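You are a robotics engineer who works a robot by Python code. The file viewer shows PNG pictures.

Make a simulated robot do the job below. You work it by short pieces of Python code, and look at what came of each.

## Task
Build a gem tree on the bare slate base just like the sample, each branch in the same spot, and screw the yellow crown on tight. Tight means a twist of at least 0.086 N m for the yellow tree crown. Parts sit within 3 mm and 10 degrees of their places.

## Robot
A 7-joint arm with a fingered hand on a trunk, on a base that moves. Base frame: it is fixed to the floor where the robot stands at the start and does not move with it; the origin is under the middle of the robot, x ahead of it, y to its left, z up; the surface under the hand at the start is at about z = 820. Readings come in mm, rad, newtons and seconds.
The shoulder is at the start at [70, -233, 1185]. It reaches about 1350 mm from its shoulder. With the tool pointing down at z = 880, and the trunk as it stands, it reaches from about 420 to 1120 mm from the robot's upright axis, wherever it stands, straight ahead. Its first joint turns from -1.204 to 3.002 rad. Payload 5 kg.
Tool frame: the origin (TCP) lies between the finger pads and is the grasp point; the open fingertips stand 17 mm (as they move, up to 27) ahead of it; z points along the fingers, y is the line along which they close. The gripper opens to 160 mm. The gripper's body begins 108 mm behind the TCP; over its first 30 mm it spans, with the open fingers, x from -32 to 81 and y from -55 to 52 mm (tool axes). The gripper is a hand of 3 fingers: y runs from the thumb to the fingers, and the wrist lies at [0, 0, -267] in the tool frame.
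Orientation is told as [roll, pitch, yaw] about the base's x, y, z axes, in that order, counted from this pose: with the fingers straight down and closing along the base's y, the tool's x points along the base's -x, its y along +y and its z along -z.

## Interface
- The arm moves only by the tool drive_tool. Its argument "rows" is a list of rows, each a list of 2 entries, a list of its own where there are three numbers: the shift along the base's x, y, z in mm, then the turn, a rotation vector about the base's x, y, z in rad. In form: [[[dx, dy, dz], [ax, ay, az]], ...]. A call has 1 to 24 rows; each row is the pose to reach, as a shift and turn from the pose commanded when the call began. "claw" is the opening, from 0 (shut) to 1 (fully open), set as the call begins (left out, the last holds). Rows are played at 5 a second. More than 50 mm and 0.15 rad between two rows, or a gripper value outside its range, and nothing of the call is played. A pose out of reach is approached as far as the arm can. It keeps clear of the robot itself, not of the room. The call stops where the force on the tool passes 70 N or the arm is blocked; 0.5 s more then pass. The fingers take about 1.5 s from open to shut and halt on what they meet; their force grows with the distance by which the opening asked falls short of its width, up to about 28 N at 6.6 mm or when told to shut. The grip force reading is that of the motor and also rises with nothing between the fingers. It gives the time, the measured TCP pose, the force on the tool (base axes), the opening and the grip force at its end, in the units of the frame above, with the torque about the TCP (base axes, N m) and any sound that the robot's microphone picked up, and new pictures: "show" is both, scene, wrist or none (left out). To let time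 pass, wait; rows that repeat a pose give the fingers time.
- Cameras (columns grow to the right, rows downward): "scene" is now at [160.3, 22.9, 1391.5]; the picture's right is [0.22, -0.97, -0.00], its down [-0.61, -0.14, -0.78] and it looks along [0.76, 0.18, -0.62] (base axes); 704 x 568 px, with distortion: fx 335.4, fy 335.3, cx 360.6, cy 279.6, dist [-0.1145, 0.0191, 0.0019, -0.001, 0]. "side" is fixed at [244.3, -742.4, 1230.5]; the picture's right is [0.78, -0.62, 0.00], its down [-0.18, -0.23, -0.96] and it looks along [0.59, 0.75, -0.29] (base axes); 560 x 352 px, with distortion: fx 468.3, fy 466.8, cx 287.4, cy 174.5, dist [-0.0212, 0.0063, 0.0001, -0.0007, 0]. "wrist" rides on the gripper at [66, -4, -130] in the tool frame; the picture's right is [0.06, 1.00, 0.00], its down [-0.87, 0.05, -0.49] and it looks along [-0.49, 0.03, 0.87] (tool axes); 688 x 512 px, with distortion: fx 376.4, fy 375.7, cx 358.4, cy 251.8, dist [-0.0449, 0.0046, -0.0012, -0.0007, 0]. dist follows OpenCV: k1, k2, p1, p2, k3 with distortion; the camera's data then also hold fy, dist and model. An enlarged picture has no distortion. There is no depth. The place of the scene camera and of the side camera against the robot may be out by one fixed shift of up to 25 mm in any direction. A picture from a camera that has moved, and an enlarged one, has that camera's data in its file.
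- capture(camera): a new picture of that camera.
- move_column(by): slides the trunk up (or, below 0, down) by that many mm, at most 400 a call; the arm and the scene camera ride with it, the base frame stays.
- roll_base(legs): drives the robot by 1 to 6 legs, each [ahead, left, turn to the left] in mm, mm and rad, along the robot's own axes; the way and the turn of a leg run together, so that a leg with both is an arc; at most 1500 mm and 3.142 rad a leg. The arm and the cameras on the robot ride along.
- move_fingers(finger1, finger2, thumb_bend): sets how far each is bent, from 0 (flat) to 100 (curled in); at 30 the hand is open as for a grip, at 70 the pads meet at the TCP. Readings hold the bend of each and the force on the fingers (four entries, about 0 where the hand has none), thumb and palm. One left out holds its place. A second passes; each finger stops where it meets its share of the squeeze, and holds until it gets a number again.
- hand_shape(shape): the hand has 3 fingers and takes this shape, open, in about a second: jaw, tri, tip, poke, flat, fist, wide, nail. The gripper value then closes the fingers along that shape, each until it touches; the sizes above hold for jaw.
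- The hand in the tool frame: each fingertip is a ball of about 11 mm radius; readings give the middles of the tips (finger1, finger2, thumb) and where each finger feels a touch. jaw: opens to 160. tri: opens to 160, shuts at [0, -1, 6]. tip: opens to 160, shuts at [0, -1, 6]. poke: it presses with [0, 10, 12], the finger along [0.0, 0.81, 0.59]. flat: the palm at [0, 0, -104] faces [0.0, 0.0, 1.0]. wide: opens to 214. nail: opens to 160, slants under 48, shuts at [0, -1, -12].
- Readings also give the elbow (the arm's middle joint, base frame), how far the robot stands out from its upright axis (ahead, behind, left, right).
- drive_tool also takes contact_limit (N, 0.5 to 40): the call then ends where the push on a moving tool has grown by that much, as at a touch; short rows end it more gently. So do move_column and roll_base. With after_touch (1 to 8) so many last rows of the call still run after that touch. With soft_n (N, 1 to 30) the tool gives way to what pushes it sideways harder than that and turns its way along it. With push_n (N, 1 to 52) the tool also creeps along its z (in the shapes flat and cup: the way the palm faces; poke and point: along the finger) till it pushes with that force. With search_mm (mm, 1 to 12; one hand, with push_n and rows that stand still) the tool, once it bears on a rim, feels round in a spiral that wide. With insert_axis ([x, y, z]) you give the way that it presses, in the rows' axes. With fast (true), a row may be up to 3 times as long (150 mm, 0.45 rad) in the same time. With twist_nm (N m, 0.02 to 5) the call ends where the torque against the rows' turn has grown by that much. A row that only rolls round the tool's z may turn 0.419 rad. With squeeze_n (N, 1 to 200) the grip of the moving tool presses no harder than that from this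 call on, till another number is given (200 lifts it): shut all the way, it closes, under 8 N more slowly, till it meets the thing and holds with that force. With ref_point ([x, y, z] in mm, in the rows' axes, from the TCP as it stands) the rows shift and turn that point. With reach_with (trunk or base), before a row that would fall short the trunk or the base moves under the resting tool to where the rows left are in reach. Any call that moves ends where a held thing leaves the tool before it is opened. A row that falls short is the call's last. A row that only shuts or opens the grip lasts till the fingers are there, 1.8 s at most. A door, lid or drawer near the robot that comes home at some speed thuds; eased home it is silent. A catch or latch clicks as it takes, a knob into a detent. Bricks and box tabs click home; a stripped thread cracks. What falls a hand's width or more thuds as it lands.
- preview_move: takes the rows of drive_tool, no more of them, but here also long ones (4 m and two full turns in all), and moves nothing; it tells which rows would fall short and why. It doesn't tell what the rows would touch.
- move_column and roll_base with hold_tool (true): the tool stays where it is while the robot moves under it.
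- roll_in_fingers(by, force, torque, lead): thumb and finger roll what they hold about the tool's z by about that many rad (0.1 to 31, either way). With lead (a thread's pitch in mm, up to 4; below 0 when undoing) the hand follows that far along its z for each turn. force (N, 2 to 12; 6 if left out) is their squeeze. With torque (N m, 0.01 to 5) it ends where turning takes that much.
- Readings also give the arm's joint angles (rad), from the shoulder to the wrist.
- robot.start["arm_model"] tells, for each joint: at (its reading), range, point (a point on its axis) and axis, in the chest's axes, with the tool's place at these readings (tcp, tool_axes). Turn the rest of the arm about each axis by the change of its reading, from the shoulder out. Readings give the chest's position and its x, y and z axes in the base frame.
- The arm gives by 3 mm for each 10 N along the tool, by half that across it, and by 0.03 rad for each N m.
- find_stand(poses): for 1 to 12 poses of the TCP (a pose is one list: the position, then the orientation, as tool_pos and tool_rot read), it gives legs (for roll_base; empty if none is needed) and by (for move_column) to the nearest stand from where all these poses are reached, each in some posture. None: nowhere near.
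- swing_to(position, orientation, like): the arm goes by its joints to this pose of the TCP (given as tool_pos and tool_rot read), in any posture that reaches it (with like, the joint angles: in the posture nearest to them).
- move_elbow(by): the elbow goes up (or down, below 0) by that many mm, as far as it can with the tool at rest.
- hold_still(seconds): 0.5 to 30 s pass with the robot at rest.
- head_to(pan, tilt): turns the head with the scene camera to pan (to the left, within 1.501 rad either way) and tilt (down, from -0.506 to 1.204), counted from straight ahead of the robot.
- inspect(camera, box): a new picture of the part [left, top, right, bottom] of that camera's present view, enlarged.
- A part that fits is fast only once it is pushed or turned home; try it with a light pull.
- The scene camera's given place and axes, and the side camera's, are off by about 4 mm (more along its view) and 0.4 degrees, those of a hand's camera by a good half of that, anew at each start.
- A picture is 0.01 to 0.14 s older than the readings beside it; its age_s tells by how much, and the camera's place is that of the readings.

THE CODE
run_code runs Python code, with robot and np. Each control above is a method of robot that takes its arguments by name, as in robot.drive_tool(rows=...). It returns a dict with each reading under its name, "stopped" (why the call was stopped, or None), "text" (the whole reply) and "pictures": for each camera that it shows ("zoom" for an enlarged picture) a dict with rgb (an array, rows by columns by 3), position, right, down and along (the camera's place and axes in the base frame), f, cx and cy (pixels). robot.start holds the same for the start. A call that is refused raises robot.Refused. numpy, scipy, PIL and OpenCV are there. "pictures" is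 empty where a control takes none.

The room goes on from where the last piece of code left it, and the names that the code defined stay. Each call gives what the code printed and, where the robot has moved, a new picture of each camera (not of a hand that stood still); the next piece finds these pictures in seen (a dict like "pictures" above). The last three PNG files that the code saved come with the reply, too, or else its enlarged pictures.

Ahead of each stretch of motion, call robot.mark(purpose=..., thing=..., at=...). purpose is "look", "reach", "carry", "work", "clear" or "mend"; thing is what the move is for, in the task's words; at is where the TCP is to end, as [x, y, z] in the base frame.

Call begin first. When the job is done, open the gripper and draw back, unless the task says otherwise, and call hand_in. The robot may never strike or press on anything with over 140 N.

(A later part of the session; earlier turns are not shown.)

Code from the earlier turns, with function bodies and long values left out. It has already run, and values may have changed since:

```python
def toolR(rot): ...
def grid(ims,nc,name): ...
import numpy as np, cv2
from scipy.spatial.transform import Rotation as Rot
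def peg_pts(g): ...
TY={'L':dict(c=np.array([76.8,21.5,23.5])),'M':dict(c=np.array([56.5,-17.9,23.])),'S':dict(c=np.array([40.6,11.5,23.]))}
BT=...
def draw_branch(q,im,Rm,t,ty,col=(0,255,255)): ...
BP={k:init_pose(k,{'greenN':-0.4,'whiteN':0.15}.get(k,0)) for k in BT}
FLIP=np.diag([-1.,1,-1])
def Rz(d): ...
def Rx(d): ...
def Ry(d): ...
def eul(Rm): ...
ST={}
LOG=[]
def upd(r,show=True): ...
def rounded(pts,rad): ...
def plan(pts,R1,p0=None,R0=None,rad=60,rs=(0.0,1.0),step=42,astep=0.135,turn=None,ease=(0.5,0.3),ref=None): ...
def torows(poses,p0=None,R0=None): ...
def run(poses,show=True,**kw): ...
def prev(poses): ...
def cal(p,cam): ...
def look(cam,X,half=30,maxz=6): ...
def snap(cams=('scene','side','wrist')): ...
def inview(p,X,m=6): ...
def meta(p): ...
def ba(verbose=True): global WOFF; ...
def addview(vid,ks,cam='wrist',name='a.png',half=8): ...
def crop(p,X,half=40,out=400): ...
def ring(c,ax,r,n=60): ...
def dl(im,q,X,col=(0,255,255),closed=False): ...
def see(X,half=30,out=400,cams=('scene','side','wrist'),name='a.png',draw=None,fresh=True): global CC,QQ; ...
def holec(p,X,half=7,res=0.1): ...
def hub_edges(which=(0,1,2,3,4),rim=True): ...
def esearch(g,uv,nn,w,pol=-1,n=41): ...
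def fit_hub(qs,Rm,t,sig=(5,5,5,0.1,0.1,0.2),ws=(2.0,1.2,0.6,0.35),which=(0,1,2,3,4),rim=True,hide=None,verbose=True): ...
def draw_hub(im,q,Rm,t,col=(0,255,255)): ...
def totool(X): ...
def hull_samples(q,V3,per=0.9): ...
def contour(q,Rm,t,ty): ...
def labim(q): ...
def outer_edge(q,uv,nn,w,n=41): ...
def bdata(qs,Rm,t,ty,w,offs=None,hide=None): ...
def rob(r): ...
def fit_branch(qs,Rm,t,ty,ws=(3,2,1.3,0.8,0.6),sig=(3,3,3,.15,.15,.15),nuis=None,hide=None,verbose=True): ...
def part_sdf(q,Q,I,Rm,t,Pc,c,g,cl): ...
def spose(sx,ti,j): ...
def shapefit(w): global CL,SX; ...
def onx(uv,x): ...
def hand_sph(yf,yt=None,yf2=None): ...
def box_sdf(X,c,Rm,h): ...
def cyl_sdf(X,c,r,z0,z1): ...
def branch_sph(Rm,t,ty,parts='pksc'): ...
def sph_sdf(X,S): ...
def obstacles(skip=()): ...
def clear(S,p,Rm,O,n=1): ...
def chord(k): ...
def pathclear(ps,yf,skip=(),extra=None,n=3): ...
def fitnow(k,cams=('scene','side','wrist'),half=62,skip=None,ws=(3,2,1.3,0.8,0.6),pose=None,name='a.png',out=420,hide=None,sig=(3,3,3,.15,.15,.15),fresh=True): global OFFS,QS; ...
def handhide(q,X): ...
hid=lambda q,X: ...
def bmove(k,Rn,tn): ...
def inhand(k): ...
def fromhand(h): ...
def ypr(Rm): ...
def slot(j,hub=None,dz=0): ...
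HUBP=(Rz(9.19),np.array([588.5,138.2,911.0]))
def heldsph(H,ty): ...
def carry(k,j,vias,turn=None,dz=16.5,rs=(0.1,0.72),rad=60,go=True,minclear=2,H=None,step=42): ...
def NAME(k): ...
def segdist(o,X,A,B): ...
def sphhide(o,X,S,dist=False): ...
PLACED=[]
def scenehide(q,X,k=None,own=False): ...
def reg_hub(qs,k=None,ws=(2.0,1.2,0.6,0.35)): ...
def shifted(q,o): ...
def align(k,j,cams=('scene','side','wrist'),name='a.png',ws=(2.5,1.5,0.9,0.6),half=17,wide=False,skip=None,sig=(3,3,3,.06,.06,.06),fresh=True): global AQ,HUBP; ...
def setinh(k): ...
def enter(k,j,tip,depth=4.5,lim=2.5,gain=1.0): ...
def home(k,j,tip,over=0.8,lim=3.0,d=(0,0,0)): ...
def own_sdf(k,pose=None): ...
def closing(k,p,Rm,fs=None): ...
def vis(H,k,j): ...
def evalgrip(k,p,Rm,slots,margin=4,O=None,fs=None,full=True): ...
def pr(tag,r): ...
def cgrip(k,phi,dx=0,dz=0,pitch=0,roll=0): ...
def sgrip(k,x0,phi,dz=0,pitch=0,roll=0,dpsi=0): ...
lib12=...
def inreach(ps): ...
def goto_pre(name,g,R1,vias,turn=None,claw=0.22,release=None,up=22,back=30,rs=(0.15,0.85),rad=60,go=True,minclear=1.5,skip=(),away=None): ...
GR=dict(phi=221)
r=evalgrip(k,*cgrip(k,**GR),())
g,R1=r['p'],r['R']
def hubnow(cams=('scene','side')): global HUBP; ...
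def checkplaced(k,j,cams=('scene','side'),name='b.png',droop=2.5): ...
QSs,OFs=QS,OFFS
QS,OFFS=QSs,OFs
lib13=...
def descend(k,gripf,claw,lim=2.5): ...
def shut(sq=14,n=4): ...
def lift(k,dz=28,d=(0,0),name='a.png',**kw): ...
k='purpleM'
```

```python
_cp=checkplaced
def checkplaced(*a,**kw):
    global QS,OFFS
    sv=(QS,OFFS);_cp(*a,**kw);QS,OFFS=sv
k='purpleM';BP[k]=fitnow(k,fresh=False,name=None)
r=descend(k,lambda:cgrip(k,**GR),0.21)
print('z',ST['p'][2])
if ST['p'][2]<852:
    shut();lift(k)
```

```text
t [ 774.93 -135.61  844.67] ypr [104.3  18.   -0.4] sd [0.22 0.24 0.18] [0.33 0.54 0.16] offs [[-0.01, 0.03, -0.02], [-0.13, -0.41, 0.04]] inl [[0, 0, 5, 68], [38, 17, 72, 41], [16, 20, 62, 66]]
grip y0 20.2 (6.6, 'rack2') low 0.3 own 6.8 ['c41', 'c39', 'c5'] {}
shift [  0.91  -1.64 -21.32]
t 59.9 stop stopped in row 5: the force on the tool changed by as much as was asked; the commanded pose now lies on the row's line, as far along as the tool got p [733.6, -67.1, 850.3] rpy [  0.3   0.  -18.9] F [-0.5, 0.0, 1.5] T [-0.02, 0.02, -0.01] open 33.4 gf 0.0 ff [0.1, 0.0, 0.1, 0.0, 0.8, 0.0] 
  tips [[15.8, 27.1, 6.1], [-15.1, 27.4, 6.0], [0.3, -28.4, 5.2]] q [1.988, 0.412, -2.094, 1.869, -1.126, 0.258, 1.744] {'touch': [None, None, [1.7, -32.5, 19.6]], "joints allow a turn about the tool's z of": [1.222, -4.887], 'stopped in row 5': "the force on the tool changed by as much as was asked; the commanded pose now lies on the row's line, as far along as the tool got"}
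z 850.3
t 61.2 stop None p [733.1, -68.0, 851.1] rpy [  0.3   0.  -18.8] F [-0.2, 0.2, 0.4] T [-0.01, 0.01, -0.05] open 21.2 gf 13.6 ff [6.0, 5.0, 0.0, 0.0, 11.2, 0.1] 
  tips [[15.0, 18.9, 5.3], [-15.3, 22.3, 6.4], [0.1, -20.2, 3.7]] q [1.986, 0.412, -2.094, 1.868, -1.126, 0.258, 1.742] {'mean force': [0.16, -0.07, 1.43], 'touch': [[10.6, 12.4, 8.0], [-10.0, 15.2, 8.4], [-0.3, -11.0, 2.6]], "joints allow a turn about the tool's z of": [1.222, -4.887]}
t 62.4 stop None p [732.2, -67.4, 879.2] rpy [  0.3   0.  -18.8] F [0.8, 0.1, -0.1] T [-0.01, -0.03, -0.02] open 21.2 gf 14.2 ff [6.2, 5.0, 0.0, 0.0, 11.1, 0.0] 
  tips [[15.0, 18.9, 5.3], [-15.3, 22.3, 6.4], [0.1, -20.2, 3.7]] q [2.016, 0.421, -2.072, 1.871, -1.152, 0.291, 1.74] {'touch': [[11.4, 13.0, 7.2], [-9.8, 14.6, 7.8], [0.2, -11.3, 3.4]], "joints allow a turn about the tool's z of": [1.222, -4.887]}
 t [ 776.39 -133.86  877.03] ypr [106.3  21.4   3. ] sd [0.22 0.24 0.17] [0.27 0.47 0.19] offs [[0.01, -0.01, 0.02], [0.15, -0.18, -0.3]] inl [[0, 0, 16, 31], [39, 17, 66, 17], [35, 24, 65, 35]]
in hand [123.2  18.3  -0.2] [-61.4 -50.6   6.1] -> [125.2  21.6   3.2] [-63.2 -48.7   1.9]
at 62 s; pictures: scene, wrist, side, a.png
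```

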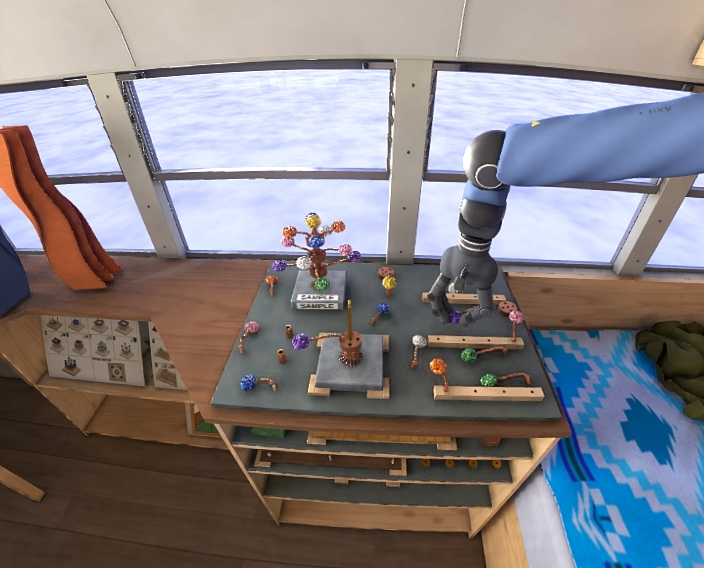

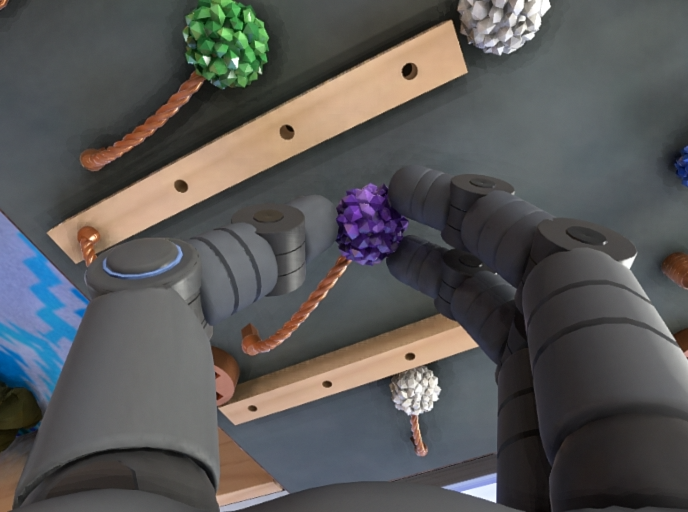

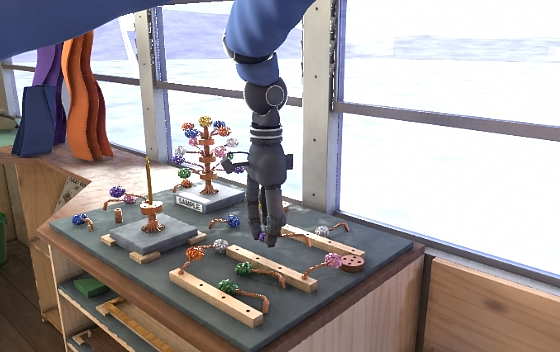

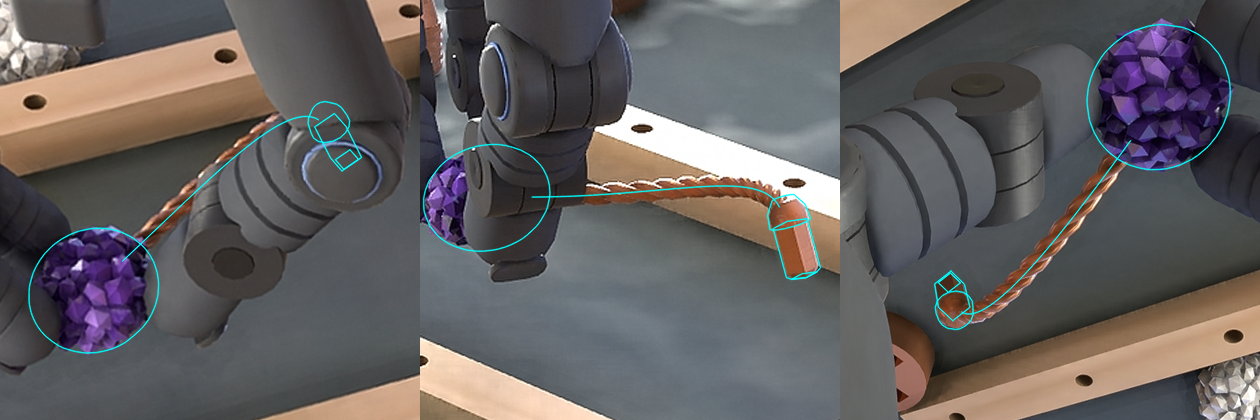

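```python
def carry(k,j,vias,turn=None,dz=16.5,rs=(0.1,0.75),rad=60,go=True,minclear=1.5,step=42,last=(5,0,22)):
    H=inhand(k);Rn,tn=slot(j,dz=dz);R1=Rn@H[0].T;p1=tn-R1@H[1]
    ps=plan(list(vias)+[p1+Rn@np.array(last,float),p1],R1,turn=turn,rs=rs,rad=rad,ease=(0.4,0.2),step=step)
    print(len(ps),np.degrees(eul(R1)).round(1),p1.round(1));d=pathclear(ps,ST['fingertips'][0][1],skip=(k,),extra=heldsph(H,BT[k]),n=5);ok=inreach(ps)
    if go and ok and d>minclear:
        robot.mark(purpose='carry',thing=NAME(k),at=(p1-[0,0,dz]).round(1).tolist())
        run(ps);BP[k]=fromhand(H);return True
    print('NOT MOVED');return False
def trim(k,j,h=1.3,bias=(0,0,0)):
    Rn,tn=slot(j,dz=13.2+h);Rn=Rn@Rz(bias[0])@Ry(bias[1])@Rx(bias[2]);p1,R1=bmove(k,Rn,tn);print('move',(p1-ST['p']).round(2),np.degrees(Rot.from_matrix(R1@ST['R'].T).as_rotvec()).round(1))
    H=inhand(k);pm,Rm=bmove(k,Rn,tn+[0,0,max(0,(BP[k][1][2]-tn[2])*0.5)]);r=run([(pm,Rm),(p1,R1)]);BP[k]=fromhand(H)
if carry(k,3,[[715,-45,965],[660,20,990]],turn=177):
    tip=align(k,3,wide=True,ws=(3,2.2,1.5,0.9,0.6))
```

```text
27 [ 22.2  11.3 157.1] [626.8  61.8 960.4]
clear [((3.6, 26), 'stack'), ((4.1, 26), 'rod'), ((20.6, 26), 'purpleR'), ((23.8, 0), 'rack2'), ((51.4, 0), 'greenM')]
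t 68.7 stop None p [626.9, 61.5, 960.5] rpy [ 22.2  11.2 157.2] F [0.7, 0.0, 0.5] T [0.0, 0.03, 0.02] open 19.6 gf 13.2 ff [6.7, 5.3, 0.0, 0.0, 11.4, 0.1] 
  tips [[15.0, 18.9, 5.3], [-15.6, 21.4, 5.8], [-0.2, -20.9, 5.9]] q [2.337, -0.147, -2.208, 1.861, -1.159, 0.642, -0.981] {'touch': [[11.2, 12.2, 8.0], [-11.2, 15.0, 7.7], [-0.9, -12.2, 4.0]], "joints allow a turn about the tool's z of": [4.014, -1.571]}
hub ypr [ 9.6 -0.2 -2.9] offs [[0.09, 0.29, 0.14], [0.08, 0.13, 0.44], [1.17, 0.14, -0.23]] inl [(100, 105), (119, 129), (45, 46)]
 t [589.39 125.08 927.18] ypr [-80.5  -4.5  -1.6] sd [0.04 0.04 0.08] [0.21 0.33 0.23] offs [] inl [[13, 15, 0, 0], [24, 20, 0, 0], [19, 17, 0, 0], [0, 0, 66, 21], [0, 0, 43, 18], [0, 0, 56, 35]]
 slip in hand: peg [ 0.71  0.13 -1.11] turn [-1.9 -1.7 -0.2]
 TIP (out,left,up) [ 0.25 -1.67  2.31] shoulder [-0.11 -1.27 15.5 ] ypr [-0.1 -1.6 -1.8]
at 69 s; pictures: scene, wrist, side, a.png
```

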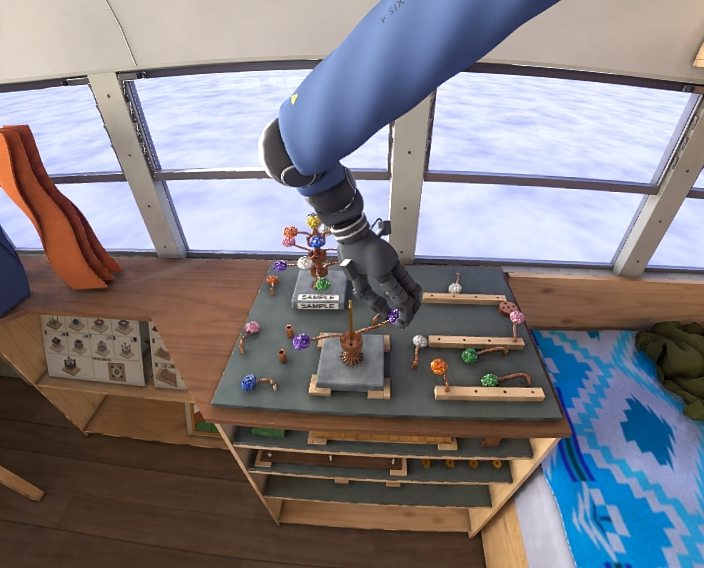

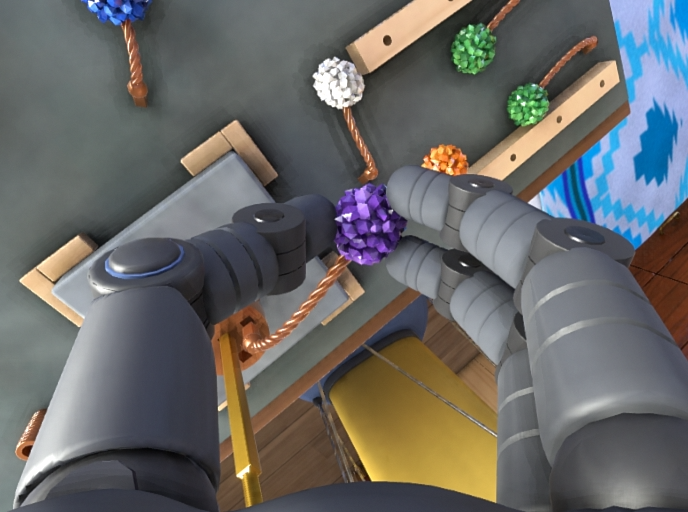

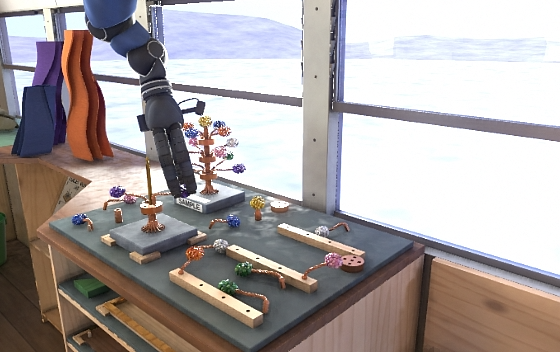

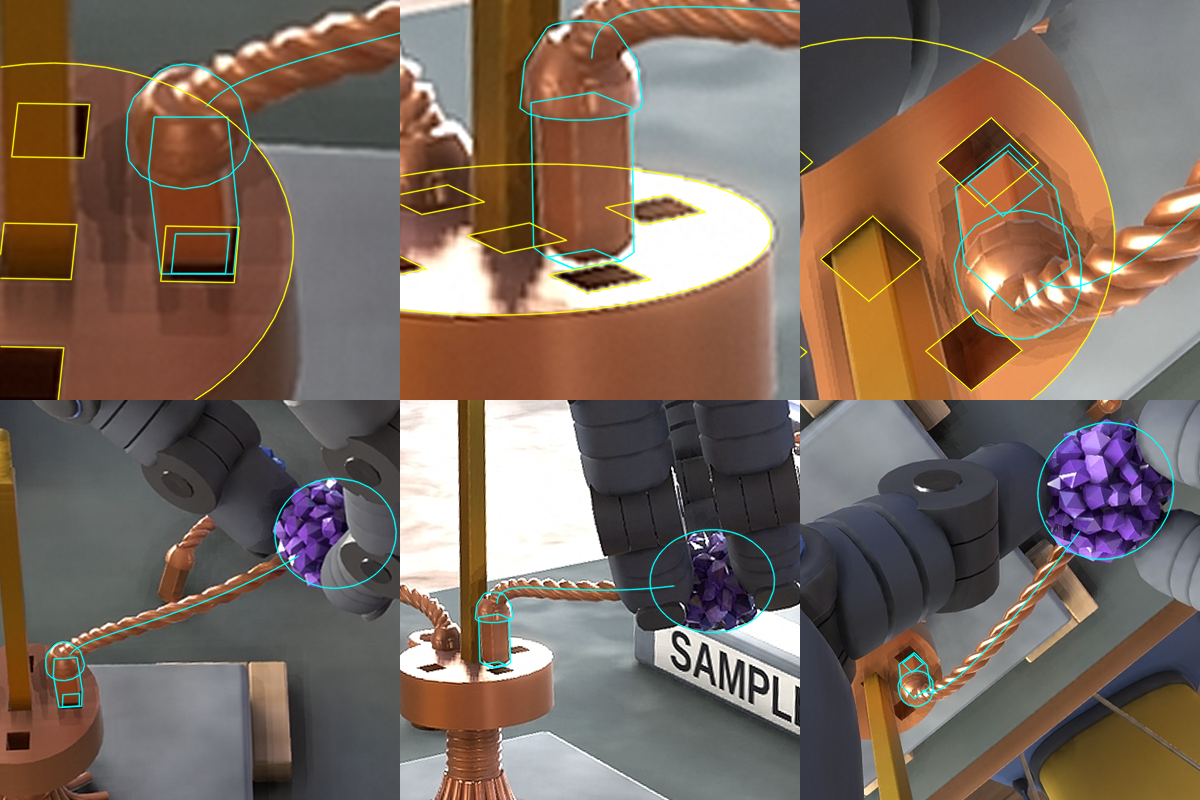

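```python
def seat(k,j,tip,tol=0.9,**kw):
    if max(abs(tip[0]),abs(tip[1]))>tol or tip[2]>3.5: print('not centred yet');return tip
    robot.mark(purpose='work',thing=NAME(k),at=bmove(k,*slot(j))[0].round(1).tolist())
    r=enter(k,j,tip);tip=align(k,j,name='b.png',**kw);Rs,ts=slot(j);e=ypr(Rs.T@BP[k][0])
    if tip[2]<-2.8 and abs(e[1])<3 and abs(e[2])<3.5:
        r=home(k,j,tip);tip=align(k,j,name='b.png',**kw)
    else: print('NOT IN')
    return tip
trim(k,3);tip=align(k,3)
tip=seat(k,3,tip)
```

```text
move [ 0.64 -0.87 -2.08] [ 1.8 -1.5  0.2]
t 69.2 stop None p [627.6, 61.0, 958.5] rpy [ 20.   11.6 156.9] F [-0.4, 0.1, -0.1] T [0.0, 0.02, -0.02] open 19.5 gf 13.5 ff [6.7, 5.4, 0.0, 0.0, 11.5, 0.0] 
  tips [[15.0, 18.9, 5.3], [-15.6, 21.4, 5.8], [-0.2, -20.9, 5.9]] q [2.334, -0.119, -2.197, 1.885, -1.14, 0.606, -0.953] {'touch': [[11.0, 11.8, 8.0], [-10.4, 14.5, 8.2], [-1.7, -12.1, 3.7]], "joints allow a turn about the tool's z of": [4.014, -1.92]}
hub ypr [ 9.6 -0.2 -3. ] offs [[0.1, 0.39, 0.18], [0.07, 0.14, 0.44], [1.11, 1.07, -0.16]] inl [(101, 102), (117, 123), (49, 49)]
 t [590.24 124.44 926.24] ypr [-80.9  -3.   -0.8] sd [0.05 0.05 0.09] [0.21 0.34 0.23] offs [] inl [[19, 14, 0, 0], [13, 18, 0, 0], [26, 17, 0, 0], [0, 0, 68, 21], [0, 0, 52, 19], [0, 0, 58, 34]]
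 slip in hand: peg [-0.09  0.08  0.22] turn [-0.6 -0.2 -0.3]
 TIP (out,left,up) [ 0.64 -0.75  1.29] shoulder [ 0.64 -0.53 14.49] ypr [-0.4  0.  -0.9]
t 70.5 stop None p [628.8, 61.2, 953.5] rpy [ 19.7  12.  156.6] F [0.0, 0.0, -0.4] T [0.06, 0.04, -0.01] open 19.4 gf 14.6 ff [6.3, 6.2, 0.2, 0.0, 11.5, 0.1] 
  tips [[15.0, 18.9, 5.3], [-15.6, 21.4, 5.8], [-0.1, -20.0, 5.0]] q [2.325, -0.12, -2.197, 1.885, -1.136, 0.59, -0.944] {'touch': [[10.4, 12.0, 7.2], [-11.7, 14.9, 7.9], [-1.5, -11.0, 3.8]], "joints allow a turn about the tool's z of": [4.014, -1.92]}
hub ypr [ 9.5 -0.1  0.1] offs [[0.04, -0.43, -0.07], [0.32, -0.17, -0.11], [0.31, 0.36, 0.44]] inl [(92, 93), (95, 99), (43, 46)]
 t [591.52 127.71 924.87] ypr [-80.2   0.8   0.3] sd [0.04 0.05 0.07] [0.19 0.29 0.21] offs [] inl [[29, 19, 0, 0], [26, 18, 0, 0], [30, 17, 0, 0], [0, 0, 69, 17], [0, 0, 49, 18], [0, 0, 63, 37]]
 slip in hand: peg [-1.13 -0.68  3.22] turn [0.7 3.6 0.7]
 TIP (out,left,up) [-3.34  1.31  0.7 ] shoulder [-3.18  1.27 13.89] ypr [0.3 0.7 0.2]
NOT IN
at 71 s; pictures: scene, wrist, side, a.png, b.png
```

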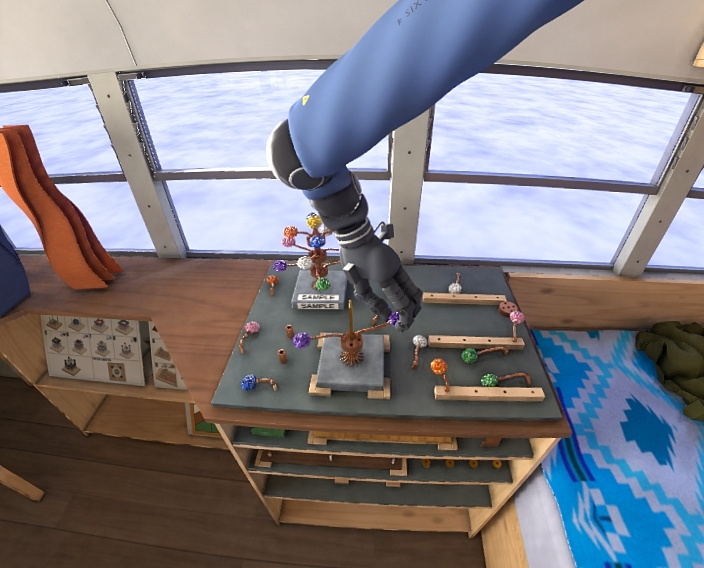

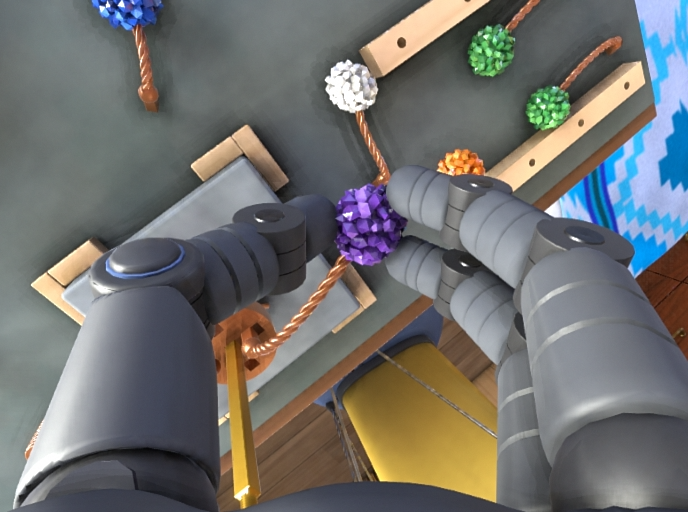

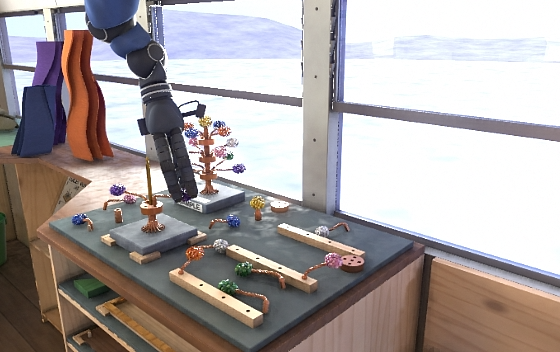

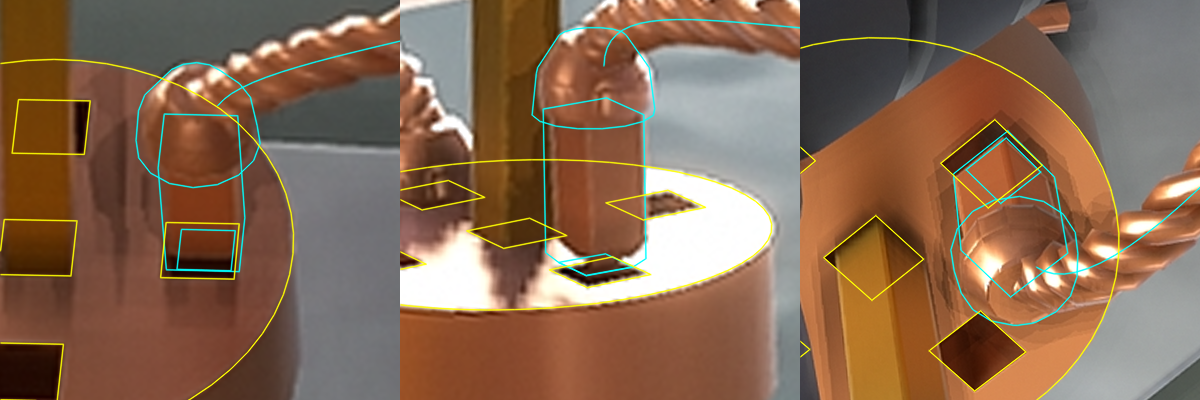

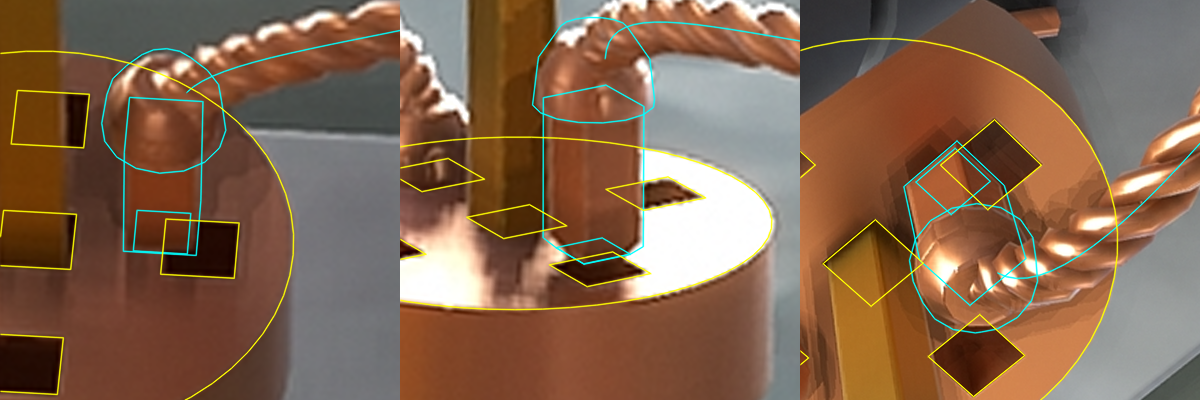

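```python
Rl=[toolR(l['tool_rot']) for l in LOG[-3:]]
print('D',np.degrees(Rot.from_matrix(Rl[1]@Rl[0].T).as_rotvec()),'E',np.degrees(Rot.from_matrix(Rl[2]@Rl[1].T).as_rotvec()))
CMD=[]
_run=run
def run(poses,show=True,**kw):
    p0,R0=ST['p'].copy(),ST['R'].copy();q0=np.array(ST['joint angles']);r=_run(poses,show,**kw)
    e=np.degrees(Rot.from_matrix(ST['R']@poses[-1][1].T).as_rotvec());CMD.append((poses[-1][0]-p0,Rot.from_matrix(poses[-1][1]@R0.T).as_rotvec(),ST['p']-poses[-1][0],e,np.array(ST['joint angles'])-q0))
    if show: print('  track err',(ST['p']-poses[-1][0]).round(1),e.round(2),'dq',((np.array(ST['joint angles'])-q0)*1000).round().astype(int).tolist())
    return r
def upd(r,show=True):
    ST.update({k:v for k,v in r.items() if k not in('pictures','text')})
    ST['p']=np.array(r['tool_pos'],float);ST['R']=toolR(r['tool_rot']);LOG.append({k:v for k,v in r.items() if k!='pictures'})
    if show: print('t',r['clock'],(r['stopped'] or '')[:60],'p',r['tool_pos'],'rpy',np.degrees(r['tool_rot']).round(1),'F',r['ft_force'],'open',r['opening'],'ff',np.array(r['finger forces'])[[0,1,4,5]],{k:v for k,v in r.items() if k not in robot.start and not k.startswith(('joints','stopped','mean','touch'))})
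    return r
Rs,ts=slot(3);d=Rs@[3.3,-1.3,0]
robot.mark(purpose='mend',thing=NAME(k),at=(ST['p']+d).round(1).tolist())
H=inhand(k);r=run([(ST['p']+d*f+[0,0,0.8*min(1,2*f)],ST['R']) for f in(0.25,0.5,0.75,1.0)],contact_limit=3);BP[k]=fromhand(H)
tip=align(k,3,ws=(3,2.2,1.5,0.9,0.6))
```

```text
D [ 1.831 -1.149  0.087] E [ 0.099 -0.479 -0.171]
t 71.6  p [628.3, 59.8, 951.5] rpy [ 19.7  12.  156.6] F [-1.0, 1.5, -0.1] open 19.3 ff [ 6.3  5.7 11.9  0.1] {}
  track err [ 0.2  2.1 -2.8] [0. 0. 0.] dq [2, 5, -2, 7, 0, -4, 2]
hub ypr [ 9.7 -0.2 -1.8] offs [[0.11, -0.19, 0.05], [0.16, 0.05, 0.3], [1.34, -0.11, 0.08]] inl [(94, 97), (99, 113), (44, 50)]
 t [590.88 124.28 922.21] ypr [-80.6  -1.2  -0.3] sd [0.05 0.05 0.1 ] [0.24 0.38 0.22] offs [] inl [[14, 19, 0, 0], [19, 19, 0, 0], [11, 19, 0, 0], [0, 0, 67, 20], [0, 0, 49, 14], [0, 0, 61, 33]]
 slip in hand: peg [ 0.44  0.28 -1.95] turn [-0.6 -2.  -0.4]
 TIP (out,left,up) [ 0.33 -0.09 -2.44] shoulder [ 0.47  0.04 10.76] ypr [-0.3  0.6 -0.6]
at 72 s; pictures: scene, wrist, side, a.png
```

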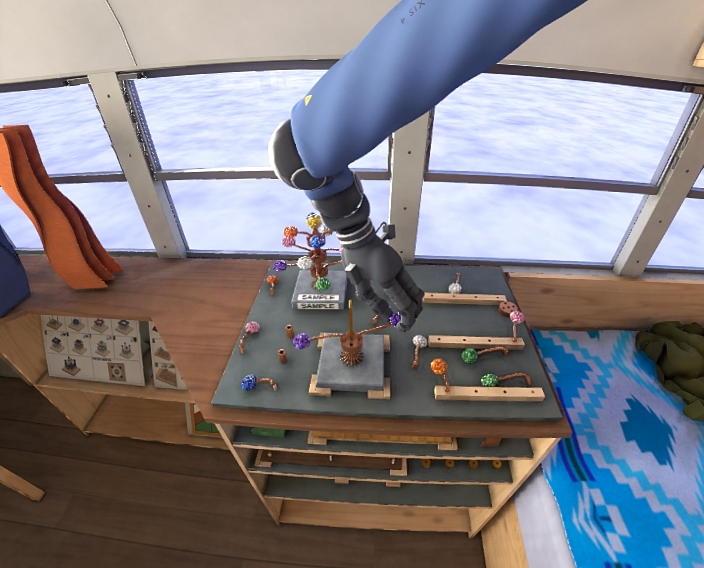

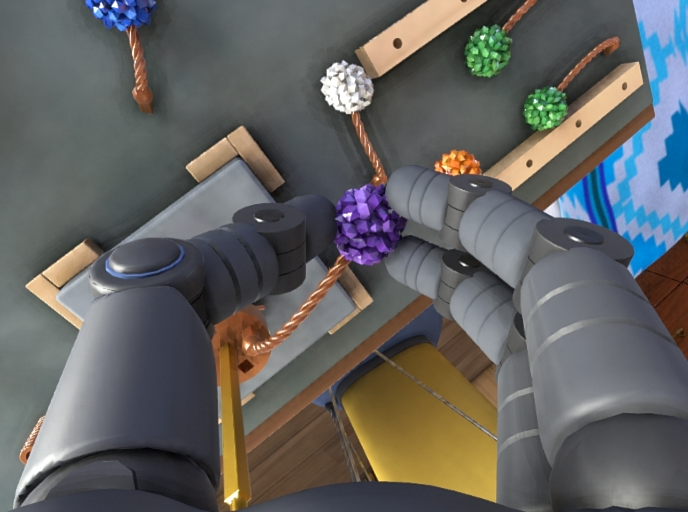

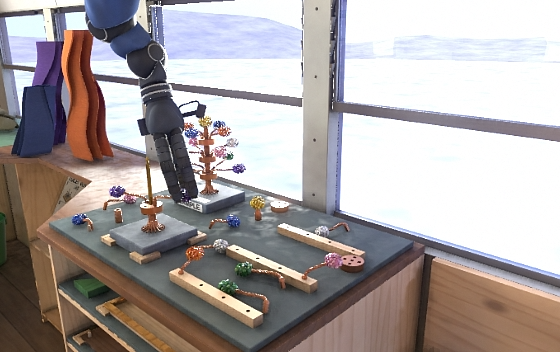

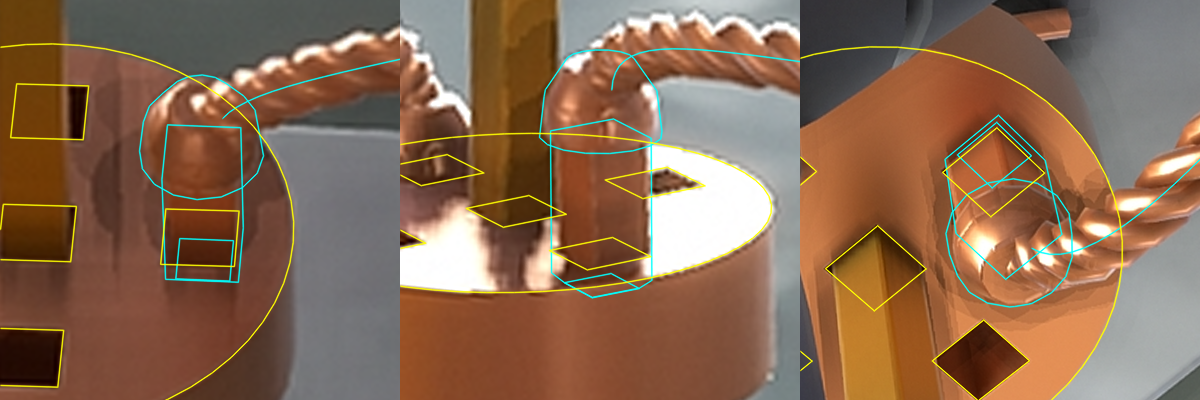

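```python
robot.mark(purpose='work',thing=NAME(k),at=(ST['p']-[0,0,11.5]).round(1).tolist())
r=home(k,3,tip,over=0.6)
tip=align(k,3,ws=(3,2.2,1.5,0.9,0.6))
```

```text
t 73.1  p [629.0, 58.5, 942.6] rpy [ 19.7  12.  156.6] F [0.5, 0.2, 0.3] open 19.3 ff [ 6.7  5.7 11.7  0. ] {}
  track err [ 0.7 -1.3  2.5] [0. 0. 0.] dq [-16, -4, -4, 0, 3, -14, 7]
hub ypr [ 9.7  0.1 -0.6] offs [[0.08, -0.38, -0.02], [0.34, -0.13, 0.0], [1.31, -0.96, -0.41]] inl [(91, 94), (76, 79), (52, 52)]
 t [590.81 124.01 911.68] ypr [-80.4  -1.2  -1. ] sd [0.1  0.08 0.12] [0.46 0.91 0.33] offs [] inl [[0, 23, 0, 0], [0, 12, 0, 0], [0, 22, 0, 0], [0, 0, 65, 17], [0, 0, 49, 18], [0, 0, 61, 35]]
 slip in hand: peg [ 0.01 -0.63 -0.33] turn [-0.7  0.1  0.2]
 TIP (out,left,up) [  0.53  -0.35 -12.66] shoulder [ 0.38 -0.13  0.54] ypr [-0.2 -0.7 -1. ]
at 73 s; pictures: scene, wrist, side, a.png
```

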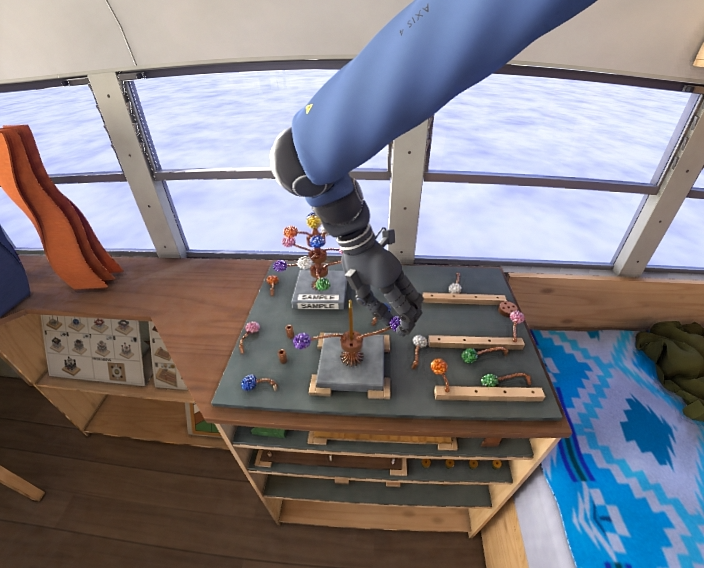

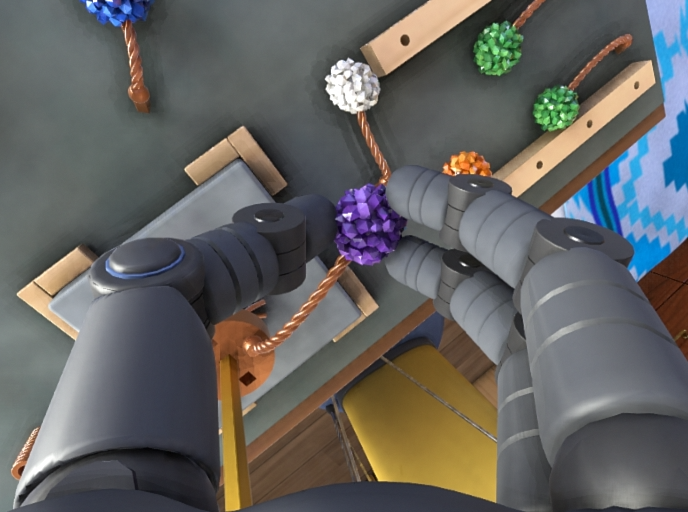

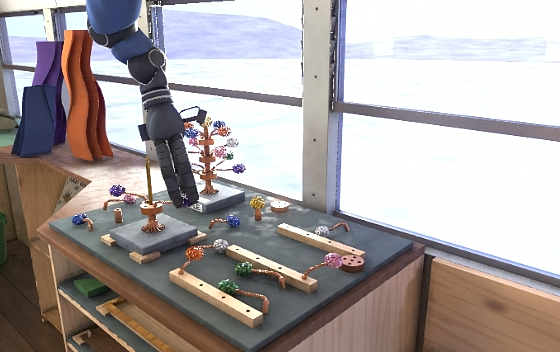

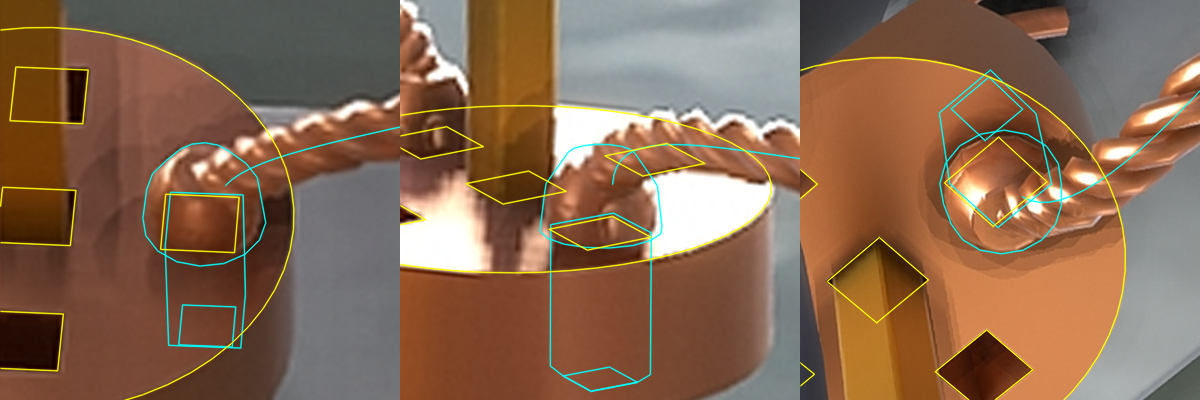

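```python
BP[k]=(slot(3)[0]@Ry(3),slot(3)[1]);PLACED.append(k);BP['purpleR']=(Rz(99.7)@Ry(3.5),slot(1)[1])
hub_keep=HUBP;HUBP=(Rz(9.7),HUBP[1])
def prv(p1,R1,psi):
    cur=np.degrees(eul(ST['R']))[2];tn=psi-cur;rv=Rot.from_matrix(ST['R'].T@Rz(-tn)@R1).as_rotvec();n=8;rows=[];acc=None
    for f in np.linspace(1/n,1,n):
        Rm=Rz(tn*f)@ST['R']@Rot.from_rotvec(rv*f).as_matrix();v=Rot.from_matrix(Rm@ST['R'].T).as_rotvec()
        rows.append([((p1-ST['p'])*f).tolist(),v.tolist()])
    return robot.preview_move(rows=rows)['text'].split('\n')[0][:130]
for kk,gf in (('greenM',lambda:cgrip('greenM',246,-7)),('greenM',lambda:cgrip('greenM',248,-6)),('greenN',lambda:cgrip('greenN',96,-3.5)),('greenN',lambda:sgrip('greenN',8,180,dz=1.5))):
    r=evalgrip(kk,*gf(),(0,2),margin=2.5);pr((kk,np.degrees(eul(r['R'])).round()[2]),r)
    Rb,tb=BP[kk];H=(r['R'].T@Rb,r['R'].T@(tb-r['p']),r['y0'])
    for j in(0,2):
        v,p1,R1=vis(H,kk,j);psi=np.degrees(eul(R1))[2];psi=psi if psi>-70 else psi+360;print('   slot',j,'lean dir',(-R1[:,2]).round(2),prv(p1,R1,psi))
```

```text
('greenM', np.float64(-6.0)) y0 21.5 (1.9, 'rack2') low 0.3 own 4.9 ['c67', 'c21', 'c17'] {0: ([18.0, 3.0, -88.0], (12.6, 'sample'), [np.float64(0.2), np.float64(0.8), np.float64(0.0)]), 2: ([18.0, 3.0, 92.0], (18.6, 'rod'), [np.float64(0.0), np.float64(1.0), np.float64(0.0)])}
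   slot 0 lean dir [-0.3  -0.06  0.95] every row is in reach
   slot 2 lean dir [0.3  0.06 0.95] every row is in reach
('greenM', np.float64(-4.0)) y0 21.5 (2.2, 'rack2') low 0.3 own 3.7 ['c62', 'c24', 'c15'] {0: ([18.0, 2.0, -86.0], (12.8, 'sample'), [np.float64(0.2), np.float64(0.8), np.float64(0.0)]), 2: ([18.0, 2.0, 94.0], (15.4, 'rod'), [np.float64(0.0), np.float64(1.0), np.float64(0.0)])}
   slot 0 lean dir [-0.3  -0.06  0.95] every row is in reach
   slot 2 lean dir [0.3  0.06 0.95] every row is in reach
('greenN', np.float64(-159.0)) y0 20.8 (1.6, 'rack1') low 0.3 own 0.5 ['c56', 'c34', 'c16'] {0: ([-15.0, 38.0, 112.0], (4.8, 'rod'), [np.float64(0.2), np.float64(0.8), np.float64(0.0)]), 2: ([-15.0, 38.0, -68.0], (4.8, 'rod'), [np.float64(0.0), np.float64(0.6), np.float64(0.0)])}
   slot 0 lean dir [-0.46  0.45  0.76] every row is in reach
   slot 2 lean dir [ 0.46 -0.45  0.76] would fall short: row 7, 8 (row 7: joint 3, 7 at its end (1 is at the shoulder); short by 1.0 mm and 0.611 rad; another posture of
('greenN', np.float64(-74.0)) y0 9.5 (2.1, 'rack1') low 2.6 own 99.0 ['s17', 's9', 's12'] {0: ([38.0, 15.0, -153.0], (-14.6, 'rod'), [np.float64(0.2), np.float64(0.8), np.float64(0.5)]), 2: ([38.0, 15.0, 27.0], (-14.6, 'rod'), [np.float64(0.2), np.float64(0.2), np.float64(0.5)])}
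   slot 0 lean dir [-0.46  0.45  0.76] every row is in reach
   slot 2 lean dir [ 0.46 -0.45  0.76] every row is in reach
at 73 s; pictures: scene, wrist, side
```

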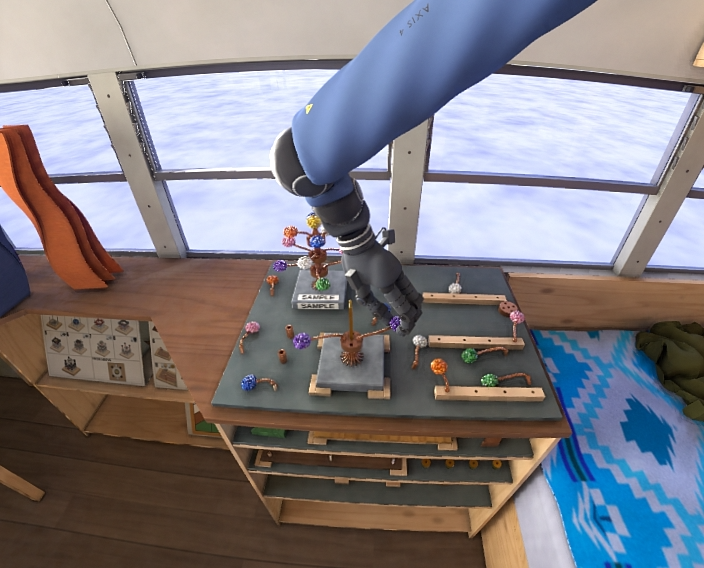

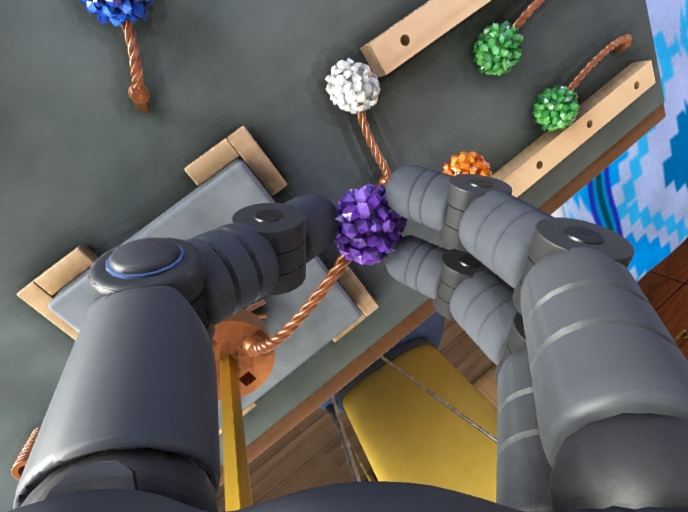

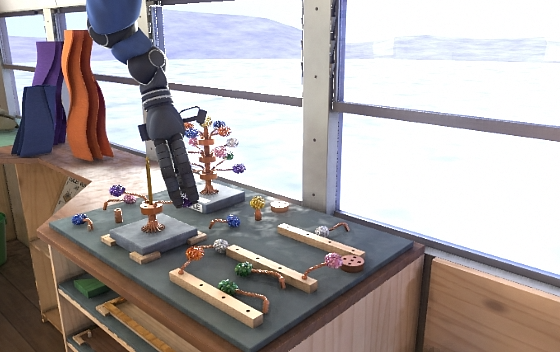

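```python
k='greenM'
for phi in(250,254,258):
    for dx in(-2,-3.5,-5):
        for pitch in(0,-8,8):
            r=evalgrip(k,*cgrip(k,phi,dx,pitch=pitch),(),margin=3)
            if r and r['clear'][0]>1 and r['own']>-0.5: pr((phi,dx,pitch),r)
k='greenN'
for phi in(92,96,100):
    for dx in(-1,-3,-5):
        for pitch in(0,-8,-14,8):
            r=evalgrip(k,*cgrip(k,phi,dx,pitch=pitch),(0,),margin=3)
            if r and r['clear'][0]>0.5 and r['own']>0: pr((phi,dx,pitch),r)
```

```text
(250, -2, -8) y0 19.8 (2.8, 'rack2') low 0.3 own 0.0 ['c45', 'c40', 'c12'] {}
(250, -3.5, 0) y0 21.2 (1.3, 'rack2') low 0.3 own 1.1 ['c51', 'c30', 'c9'] {}
(250, -3.5, -8) y0 20.2 (4.0, 'rack2') low 0.3 own 1.4 ['c50', 'c37', 'c14'] {}
(250, -5, 0) y0 21.2 (2.5, 'rack2') low 0.3 own 2.3 ['c57', 'c26', 'c12'] {}
(250, -5, -8) y0 20.2 (5.3, 'rack2') low 0.3 own 2.5 ['c56', 'c34', 'c17'] {}
(250, -5, 8) y0 21.2 (1.7, 'rack2') low 0.3 own 2.6 ['c62', 'c26', 'c16'] {}
(254, -3.5, 0) y0 21.2 (3.5, 'rack2') low 0.3 own -0.3 ['c51', 'c30', 'c9'] {}
(254, -3.5, -8) y0 20.2 (5.7, 'rack2') low 0.3 own -0.0 ['c50', 'c37', 'c14'] {}
(254, -3.5, 8) y0 21.0 (2.7, 'rack2') low 0.3 own -0.1 ['c56', 'c30', 'c14'] {}
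(254, -5, 0) y0 21.2 (4.8, 'rack2') low 0.3 own 0.9 ['c57', 'c26', 'c12'] {}
(254, -5, -8) y0 20.2 (7.0, 'rack2') low 0.3 own 1.2 ['c56', 'c35', 'c17'] {}
(254, -5, 8) y0 21.0 (4.0, 'rack2') low 0.3 own 1.1 ['c62', 'c27', 'c17'] {}
(258, -2, 0) y0 22.0 (4.4, 'rack2') low 0.3 own 19.2 ['c45', 'c34', 's75'] {}
(258, -2, -8) y0 20.0 (5.9, 'rack2') low 0.3 own 18.2 ['c45', 'c41', 's67'] {}
(258, -2, 8) y0 21.0 (3.7, 'rack2') low 0.3 own 19.2 ['c51', 'c34', 's75'] {}
(258, -5, 0) y0 21.2 (7.2, 'rack2') low 0.3 own -0.5 ['c56', 'c27', 'c12'] {}
(258, -5, -8) y0 20.2 (7.8, 'orangeR') low 0.3 own -0.2 ['c56', 'c35', 'c17'] {}
(258, -5, 8) y0 21.0 (6.4, 'rack2') low 0.3 own -0.3 ['c61', 'c27', 'c17'] {}
(92, -1, 0) y0 35.2 (1.2, 'rack1') low 0.3 own 2.5 ['s99', 'c41', 'c11'] {0: ([-18.0, 37.0, 107.0], (-10.7, 'rod'), [np.float64(0.2), np.float64(0.8), np.float64(0.0)])}
(92, -1, -8) y0 35.0 (1.3, 'rack1') low 0.3 own 4.7 ['s99', 'c40', 'c18'] {0: ([-17.0, 29.0, 110.0], (-13.7, 'rod'), [np.float64(0.2), np.float64(0.8), np.float64(0.0)])}
(92, -1, -14) y0 34.5 (2.4, 'rack1') low 0.3 own 6.5 ['s99', 'c44', 'c23'] {0: ([-16.0, 23.0, 112.0], (-16.1, 'rod'), [np.float64(0.2), np.float64(0.8), np.float64(0.0)])}
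(92, -5, 0) y0 21.0 (1.5, 'rack1') low 0.3 own 0.4 ['c63', 'c29', 'c20'] {0: ([-18.0, 37.0, 107.0], (4.2, 'rod'), [np.float64(0.2), np.float64(0.8), np.float64(0.0)])}
(92, -5, -8) y0 20.5 (1.6, 'rack1') low 0.3 own 1.9 ['c62', 'c29', 'c25'] {0: ([-17.0, 29.0, 110.0], (0.8, 'rod'), [np.float64(0.2), np.float64(0.8), np.float64(0.0)])}
(92, -5, -14) y0 19.8 (2.5, 'rack1') low 0.3 own 3.6 ['c61', 'c33', 'c30'] {0: ([-16.0, 23.0, 112.0], (-0.6, 'rod'), [np.float64(0.2), np.float64(0.8), np.float64(0.0)])}
(92, -5, 8) y0 20.8 (1.3, 'rack1') low 0.3 own 0.4 ['c72', 'c29', 'c25'] {0: ([-20.0, 44.0, 103.0], (9.5, 'rod'), [np.float64(0.2), np.float64(0.8), np.float64(0.0)])}
(96, -3, 0) y0 20.5 (1.1, 'rack1') low 0.3 own 1.0 ['c54', 'c35', 'c15'] {0: ([-15.0, 38.0, 112.0], (5.3, 'rod'), [np.float64(0.2), np.float64(0.8), np.float64(0.0)])}
(96, -3, -8) y0 20.2 (1.3, 'rack1') low 0.3 own 2.4 ['c53', 'c35', 'c21'] {0: ([-14.0, 30.0, 114.0], (2.7, 'rod'), [np.float64(0.2), np.float64(0.8), np.float64(0.0)])}
(96, -3, -14) y0 19.5 (2.1, 'rack1') low 0.3 own 4.0 ['c53', 'c38', 'c25'] {0: ([-13.0, 24.0, 116.0], (2.6, 'rod'), [np.float64(0.2), np.float64(0.8), np.float64(0.0)])}
(96, -3, 8) y0 20.5 (1.4, 'rack1') low 0.3 own 0.9 ['c62', 'c34', 'c21'] {0: ([-17.0, 46.0, 109.0], (9.7, 'rod'), [np.float64(0.2), np.float64(0.8), np.float64(0.0)])}
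(96, -5, -8) y0 20.5 (3.4, 'rack1') low 0.3 own 0.6 ['c64', 'c30', 'c25'] {0: ([-14.0, 30.0, 114.0], (1.4, 'rod'), [np.float64(0.2), np.float64(0.8), np.float64(0.0)])}
(96, -5, -14) y0 20.0 (4.2, 'rack1') low 0.3 own 2.5 ['c61', 'c33', 'c29'] {0: ([-13.0, 24.0, 116.0], (1.2, 'rod'), [np.float64(0.2), np.float64(0.8), np.float64(0.0)])}
(100, -3, 0) y0 35.2 (1.1, 'rack1') low 0.3 own 7.2 ['c55', 's101', 'c14'] {0: ([-12.0, 39.0, 117.0], (-15.1, 'rod'), [np.float64(0.2), np.float64(0.6), np.float64(0.0)])}
(100, -3, -8) y0 20.2 (2.4, 'rack1') low 0.3 own 1.0 ['c55', 'c35', 'c20'] {0: ([-11.0, 31.0, 119.0], (3.8, 'rod'), [np.float64(0.2), np.float64(0.8), np.float64(0.0)])}
(100, -3, -14) y0 19.5 (2.2, 'rack1') low 0.3 own 2.9 ['c53', 'c38', 'c25'] {0: ([-10.0, 25.0, 120.0], (4.7, 'rod'), [np.float64(0.2), np.float64(0.8), np.float64(0.0)])}
(100, -3, 8) y0 34.8 (1.5, 'rack1') low 0.3 own 7.7 ['c62', 's101', 'c20'] {0: ([-14.0, 47.0, 114.0], (-12.2, 'rod'), [np.float64(0.2), np.float64(0.6), np.float64(0.0)])}
(100, -5, 0) y0 35.0 (3.1, 'rack1') low 0.3 own 9.2 ['c65', 's103', 'c19'] {0: ([-12.0, 39.0, 117.0], (-16.4, 'rod'), [np.float64(0.2), np.float64(0.7), np.float64(0.0)])}
(100, -5, -8) y0 34.5 (4.4, 'rack1') low 0.3 own 9.0 ['c64', 's102', 'c24'] {0: ([-11.0, 31.0, 119.0], (-16.8, 'rod'), [np.float64(0.2), np.float64(0.8), np.float64(0.0)])}
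(100, -5, -14) y0 20.0 (4.2, 'rack1') low 0.3 own 1.3 ['c62', 'c33', 'c28'] {0: ([-10.0, 25.0, 120.0], (3.7, 'rod'), [np.float64(0.2), np.float64(0.8), np.float64(0.0)])}
(100, -5, 8) y0 34.5 (3.3, 'rack1') low 0.3 own 9.6 ['c74', 's103', 'c24'] {0: ([-14.0, 47.0, 114.0], (-13.0, 'rod'), [np.float64(0.2), np.float64(0.7), np.float64(0.0)])}
at 73 s; pictures: none, as the robot has not moved
```

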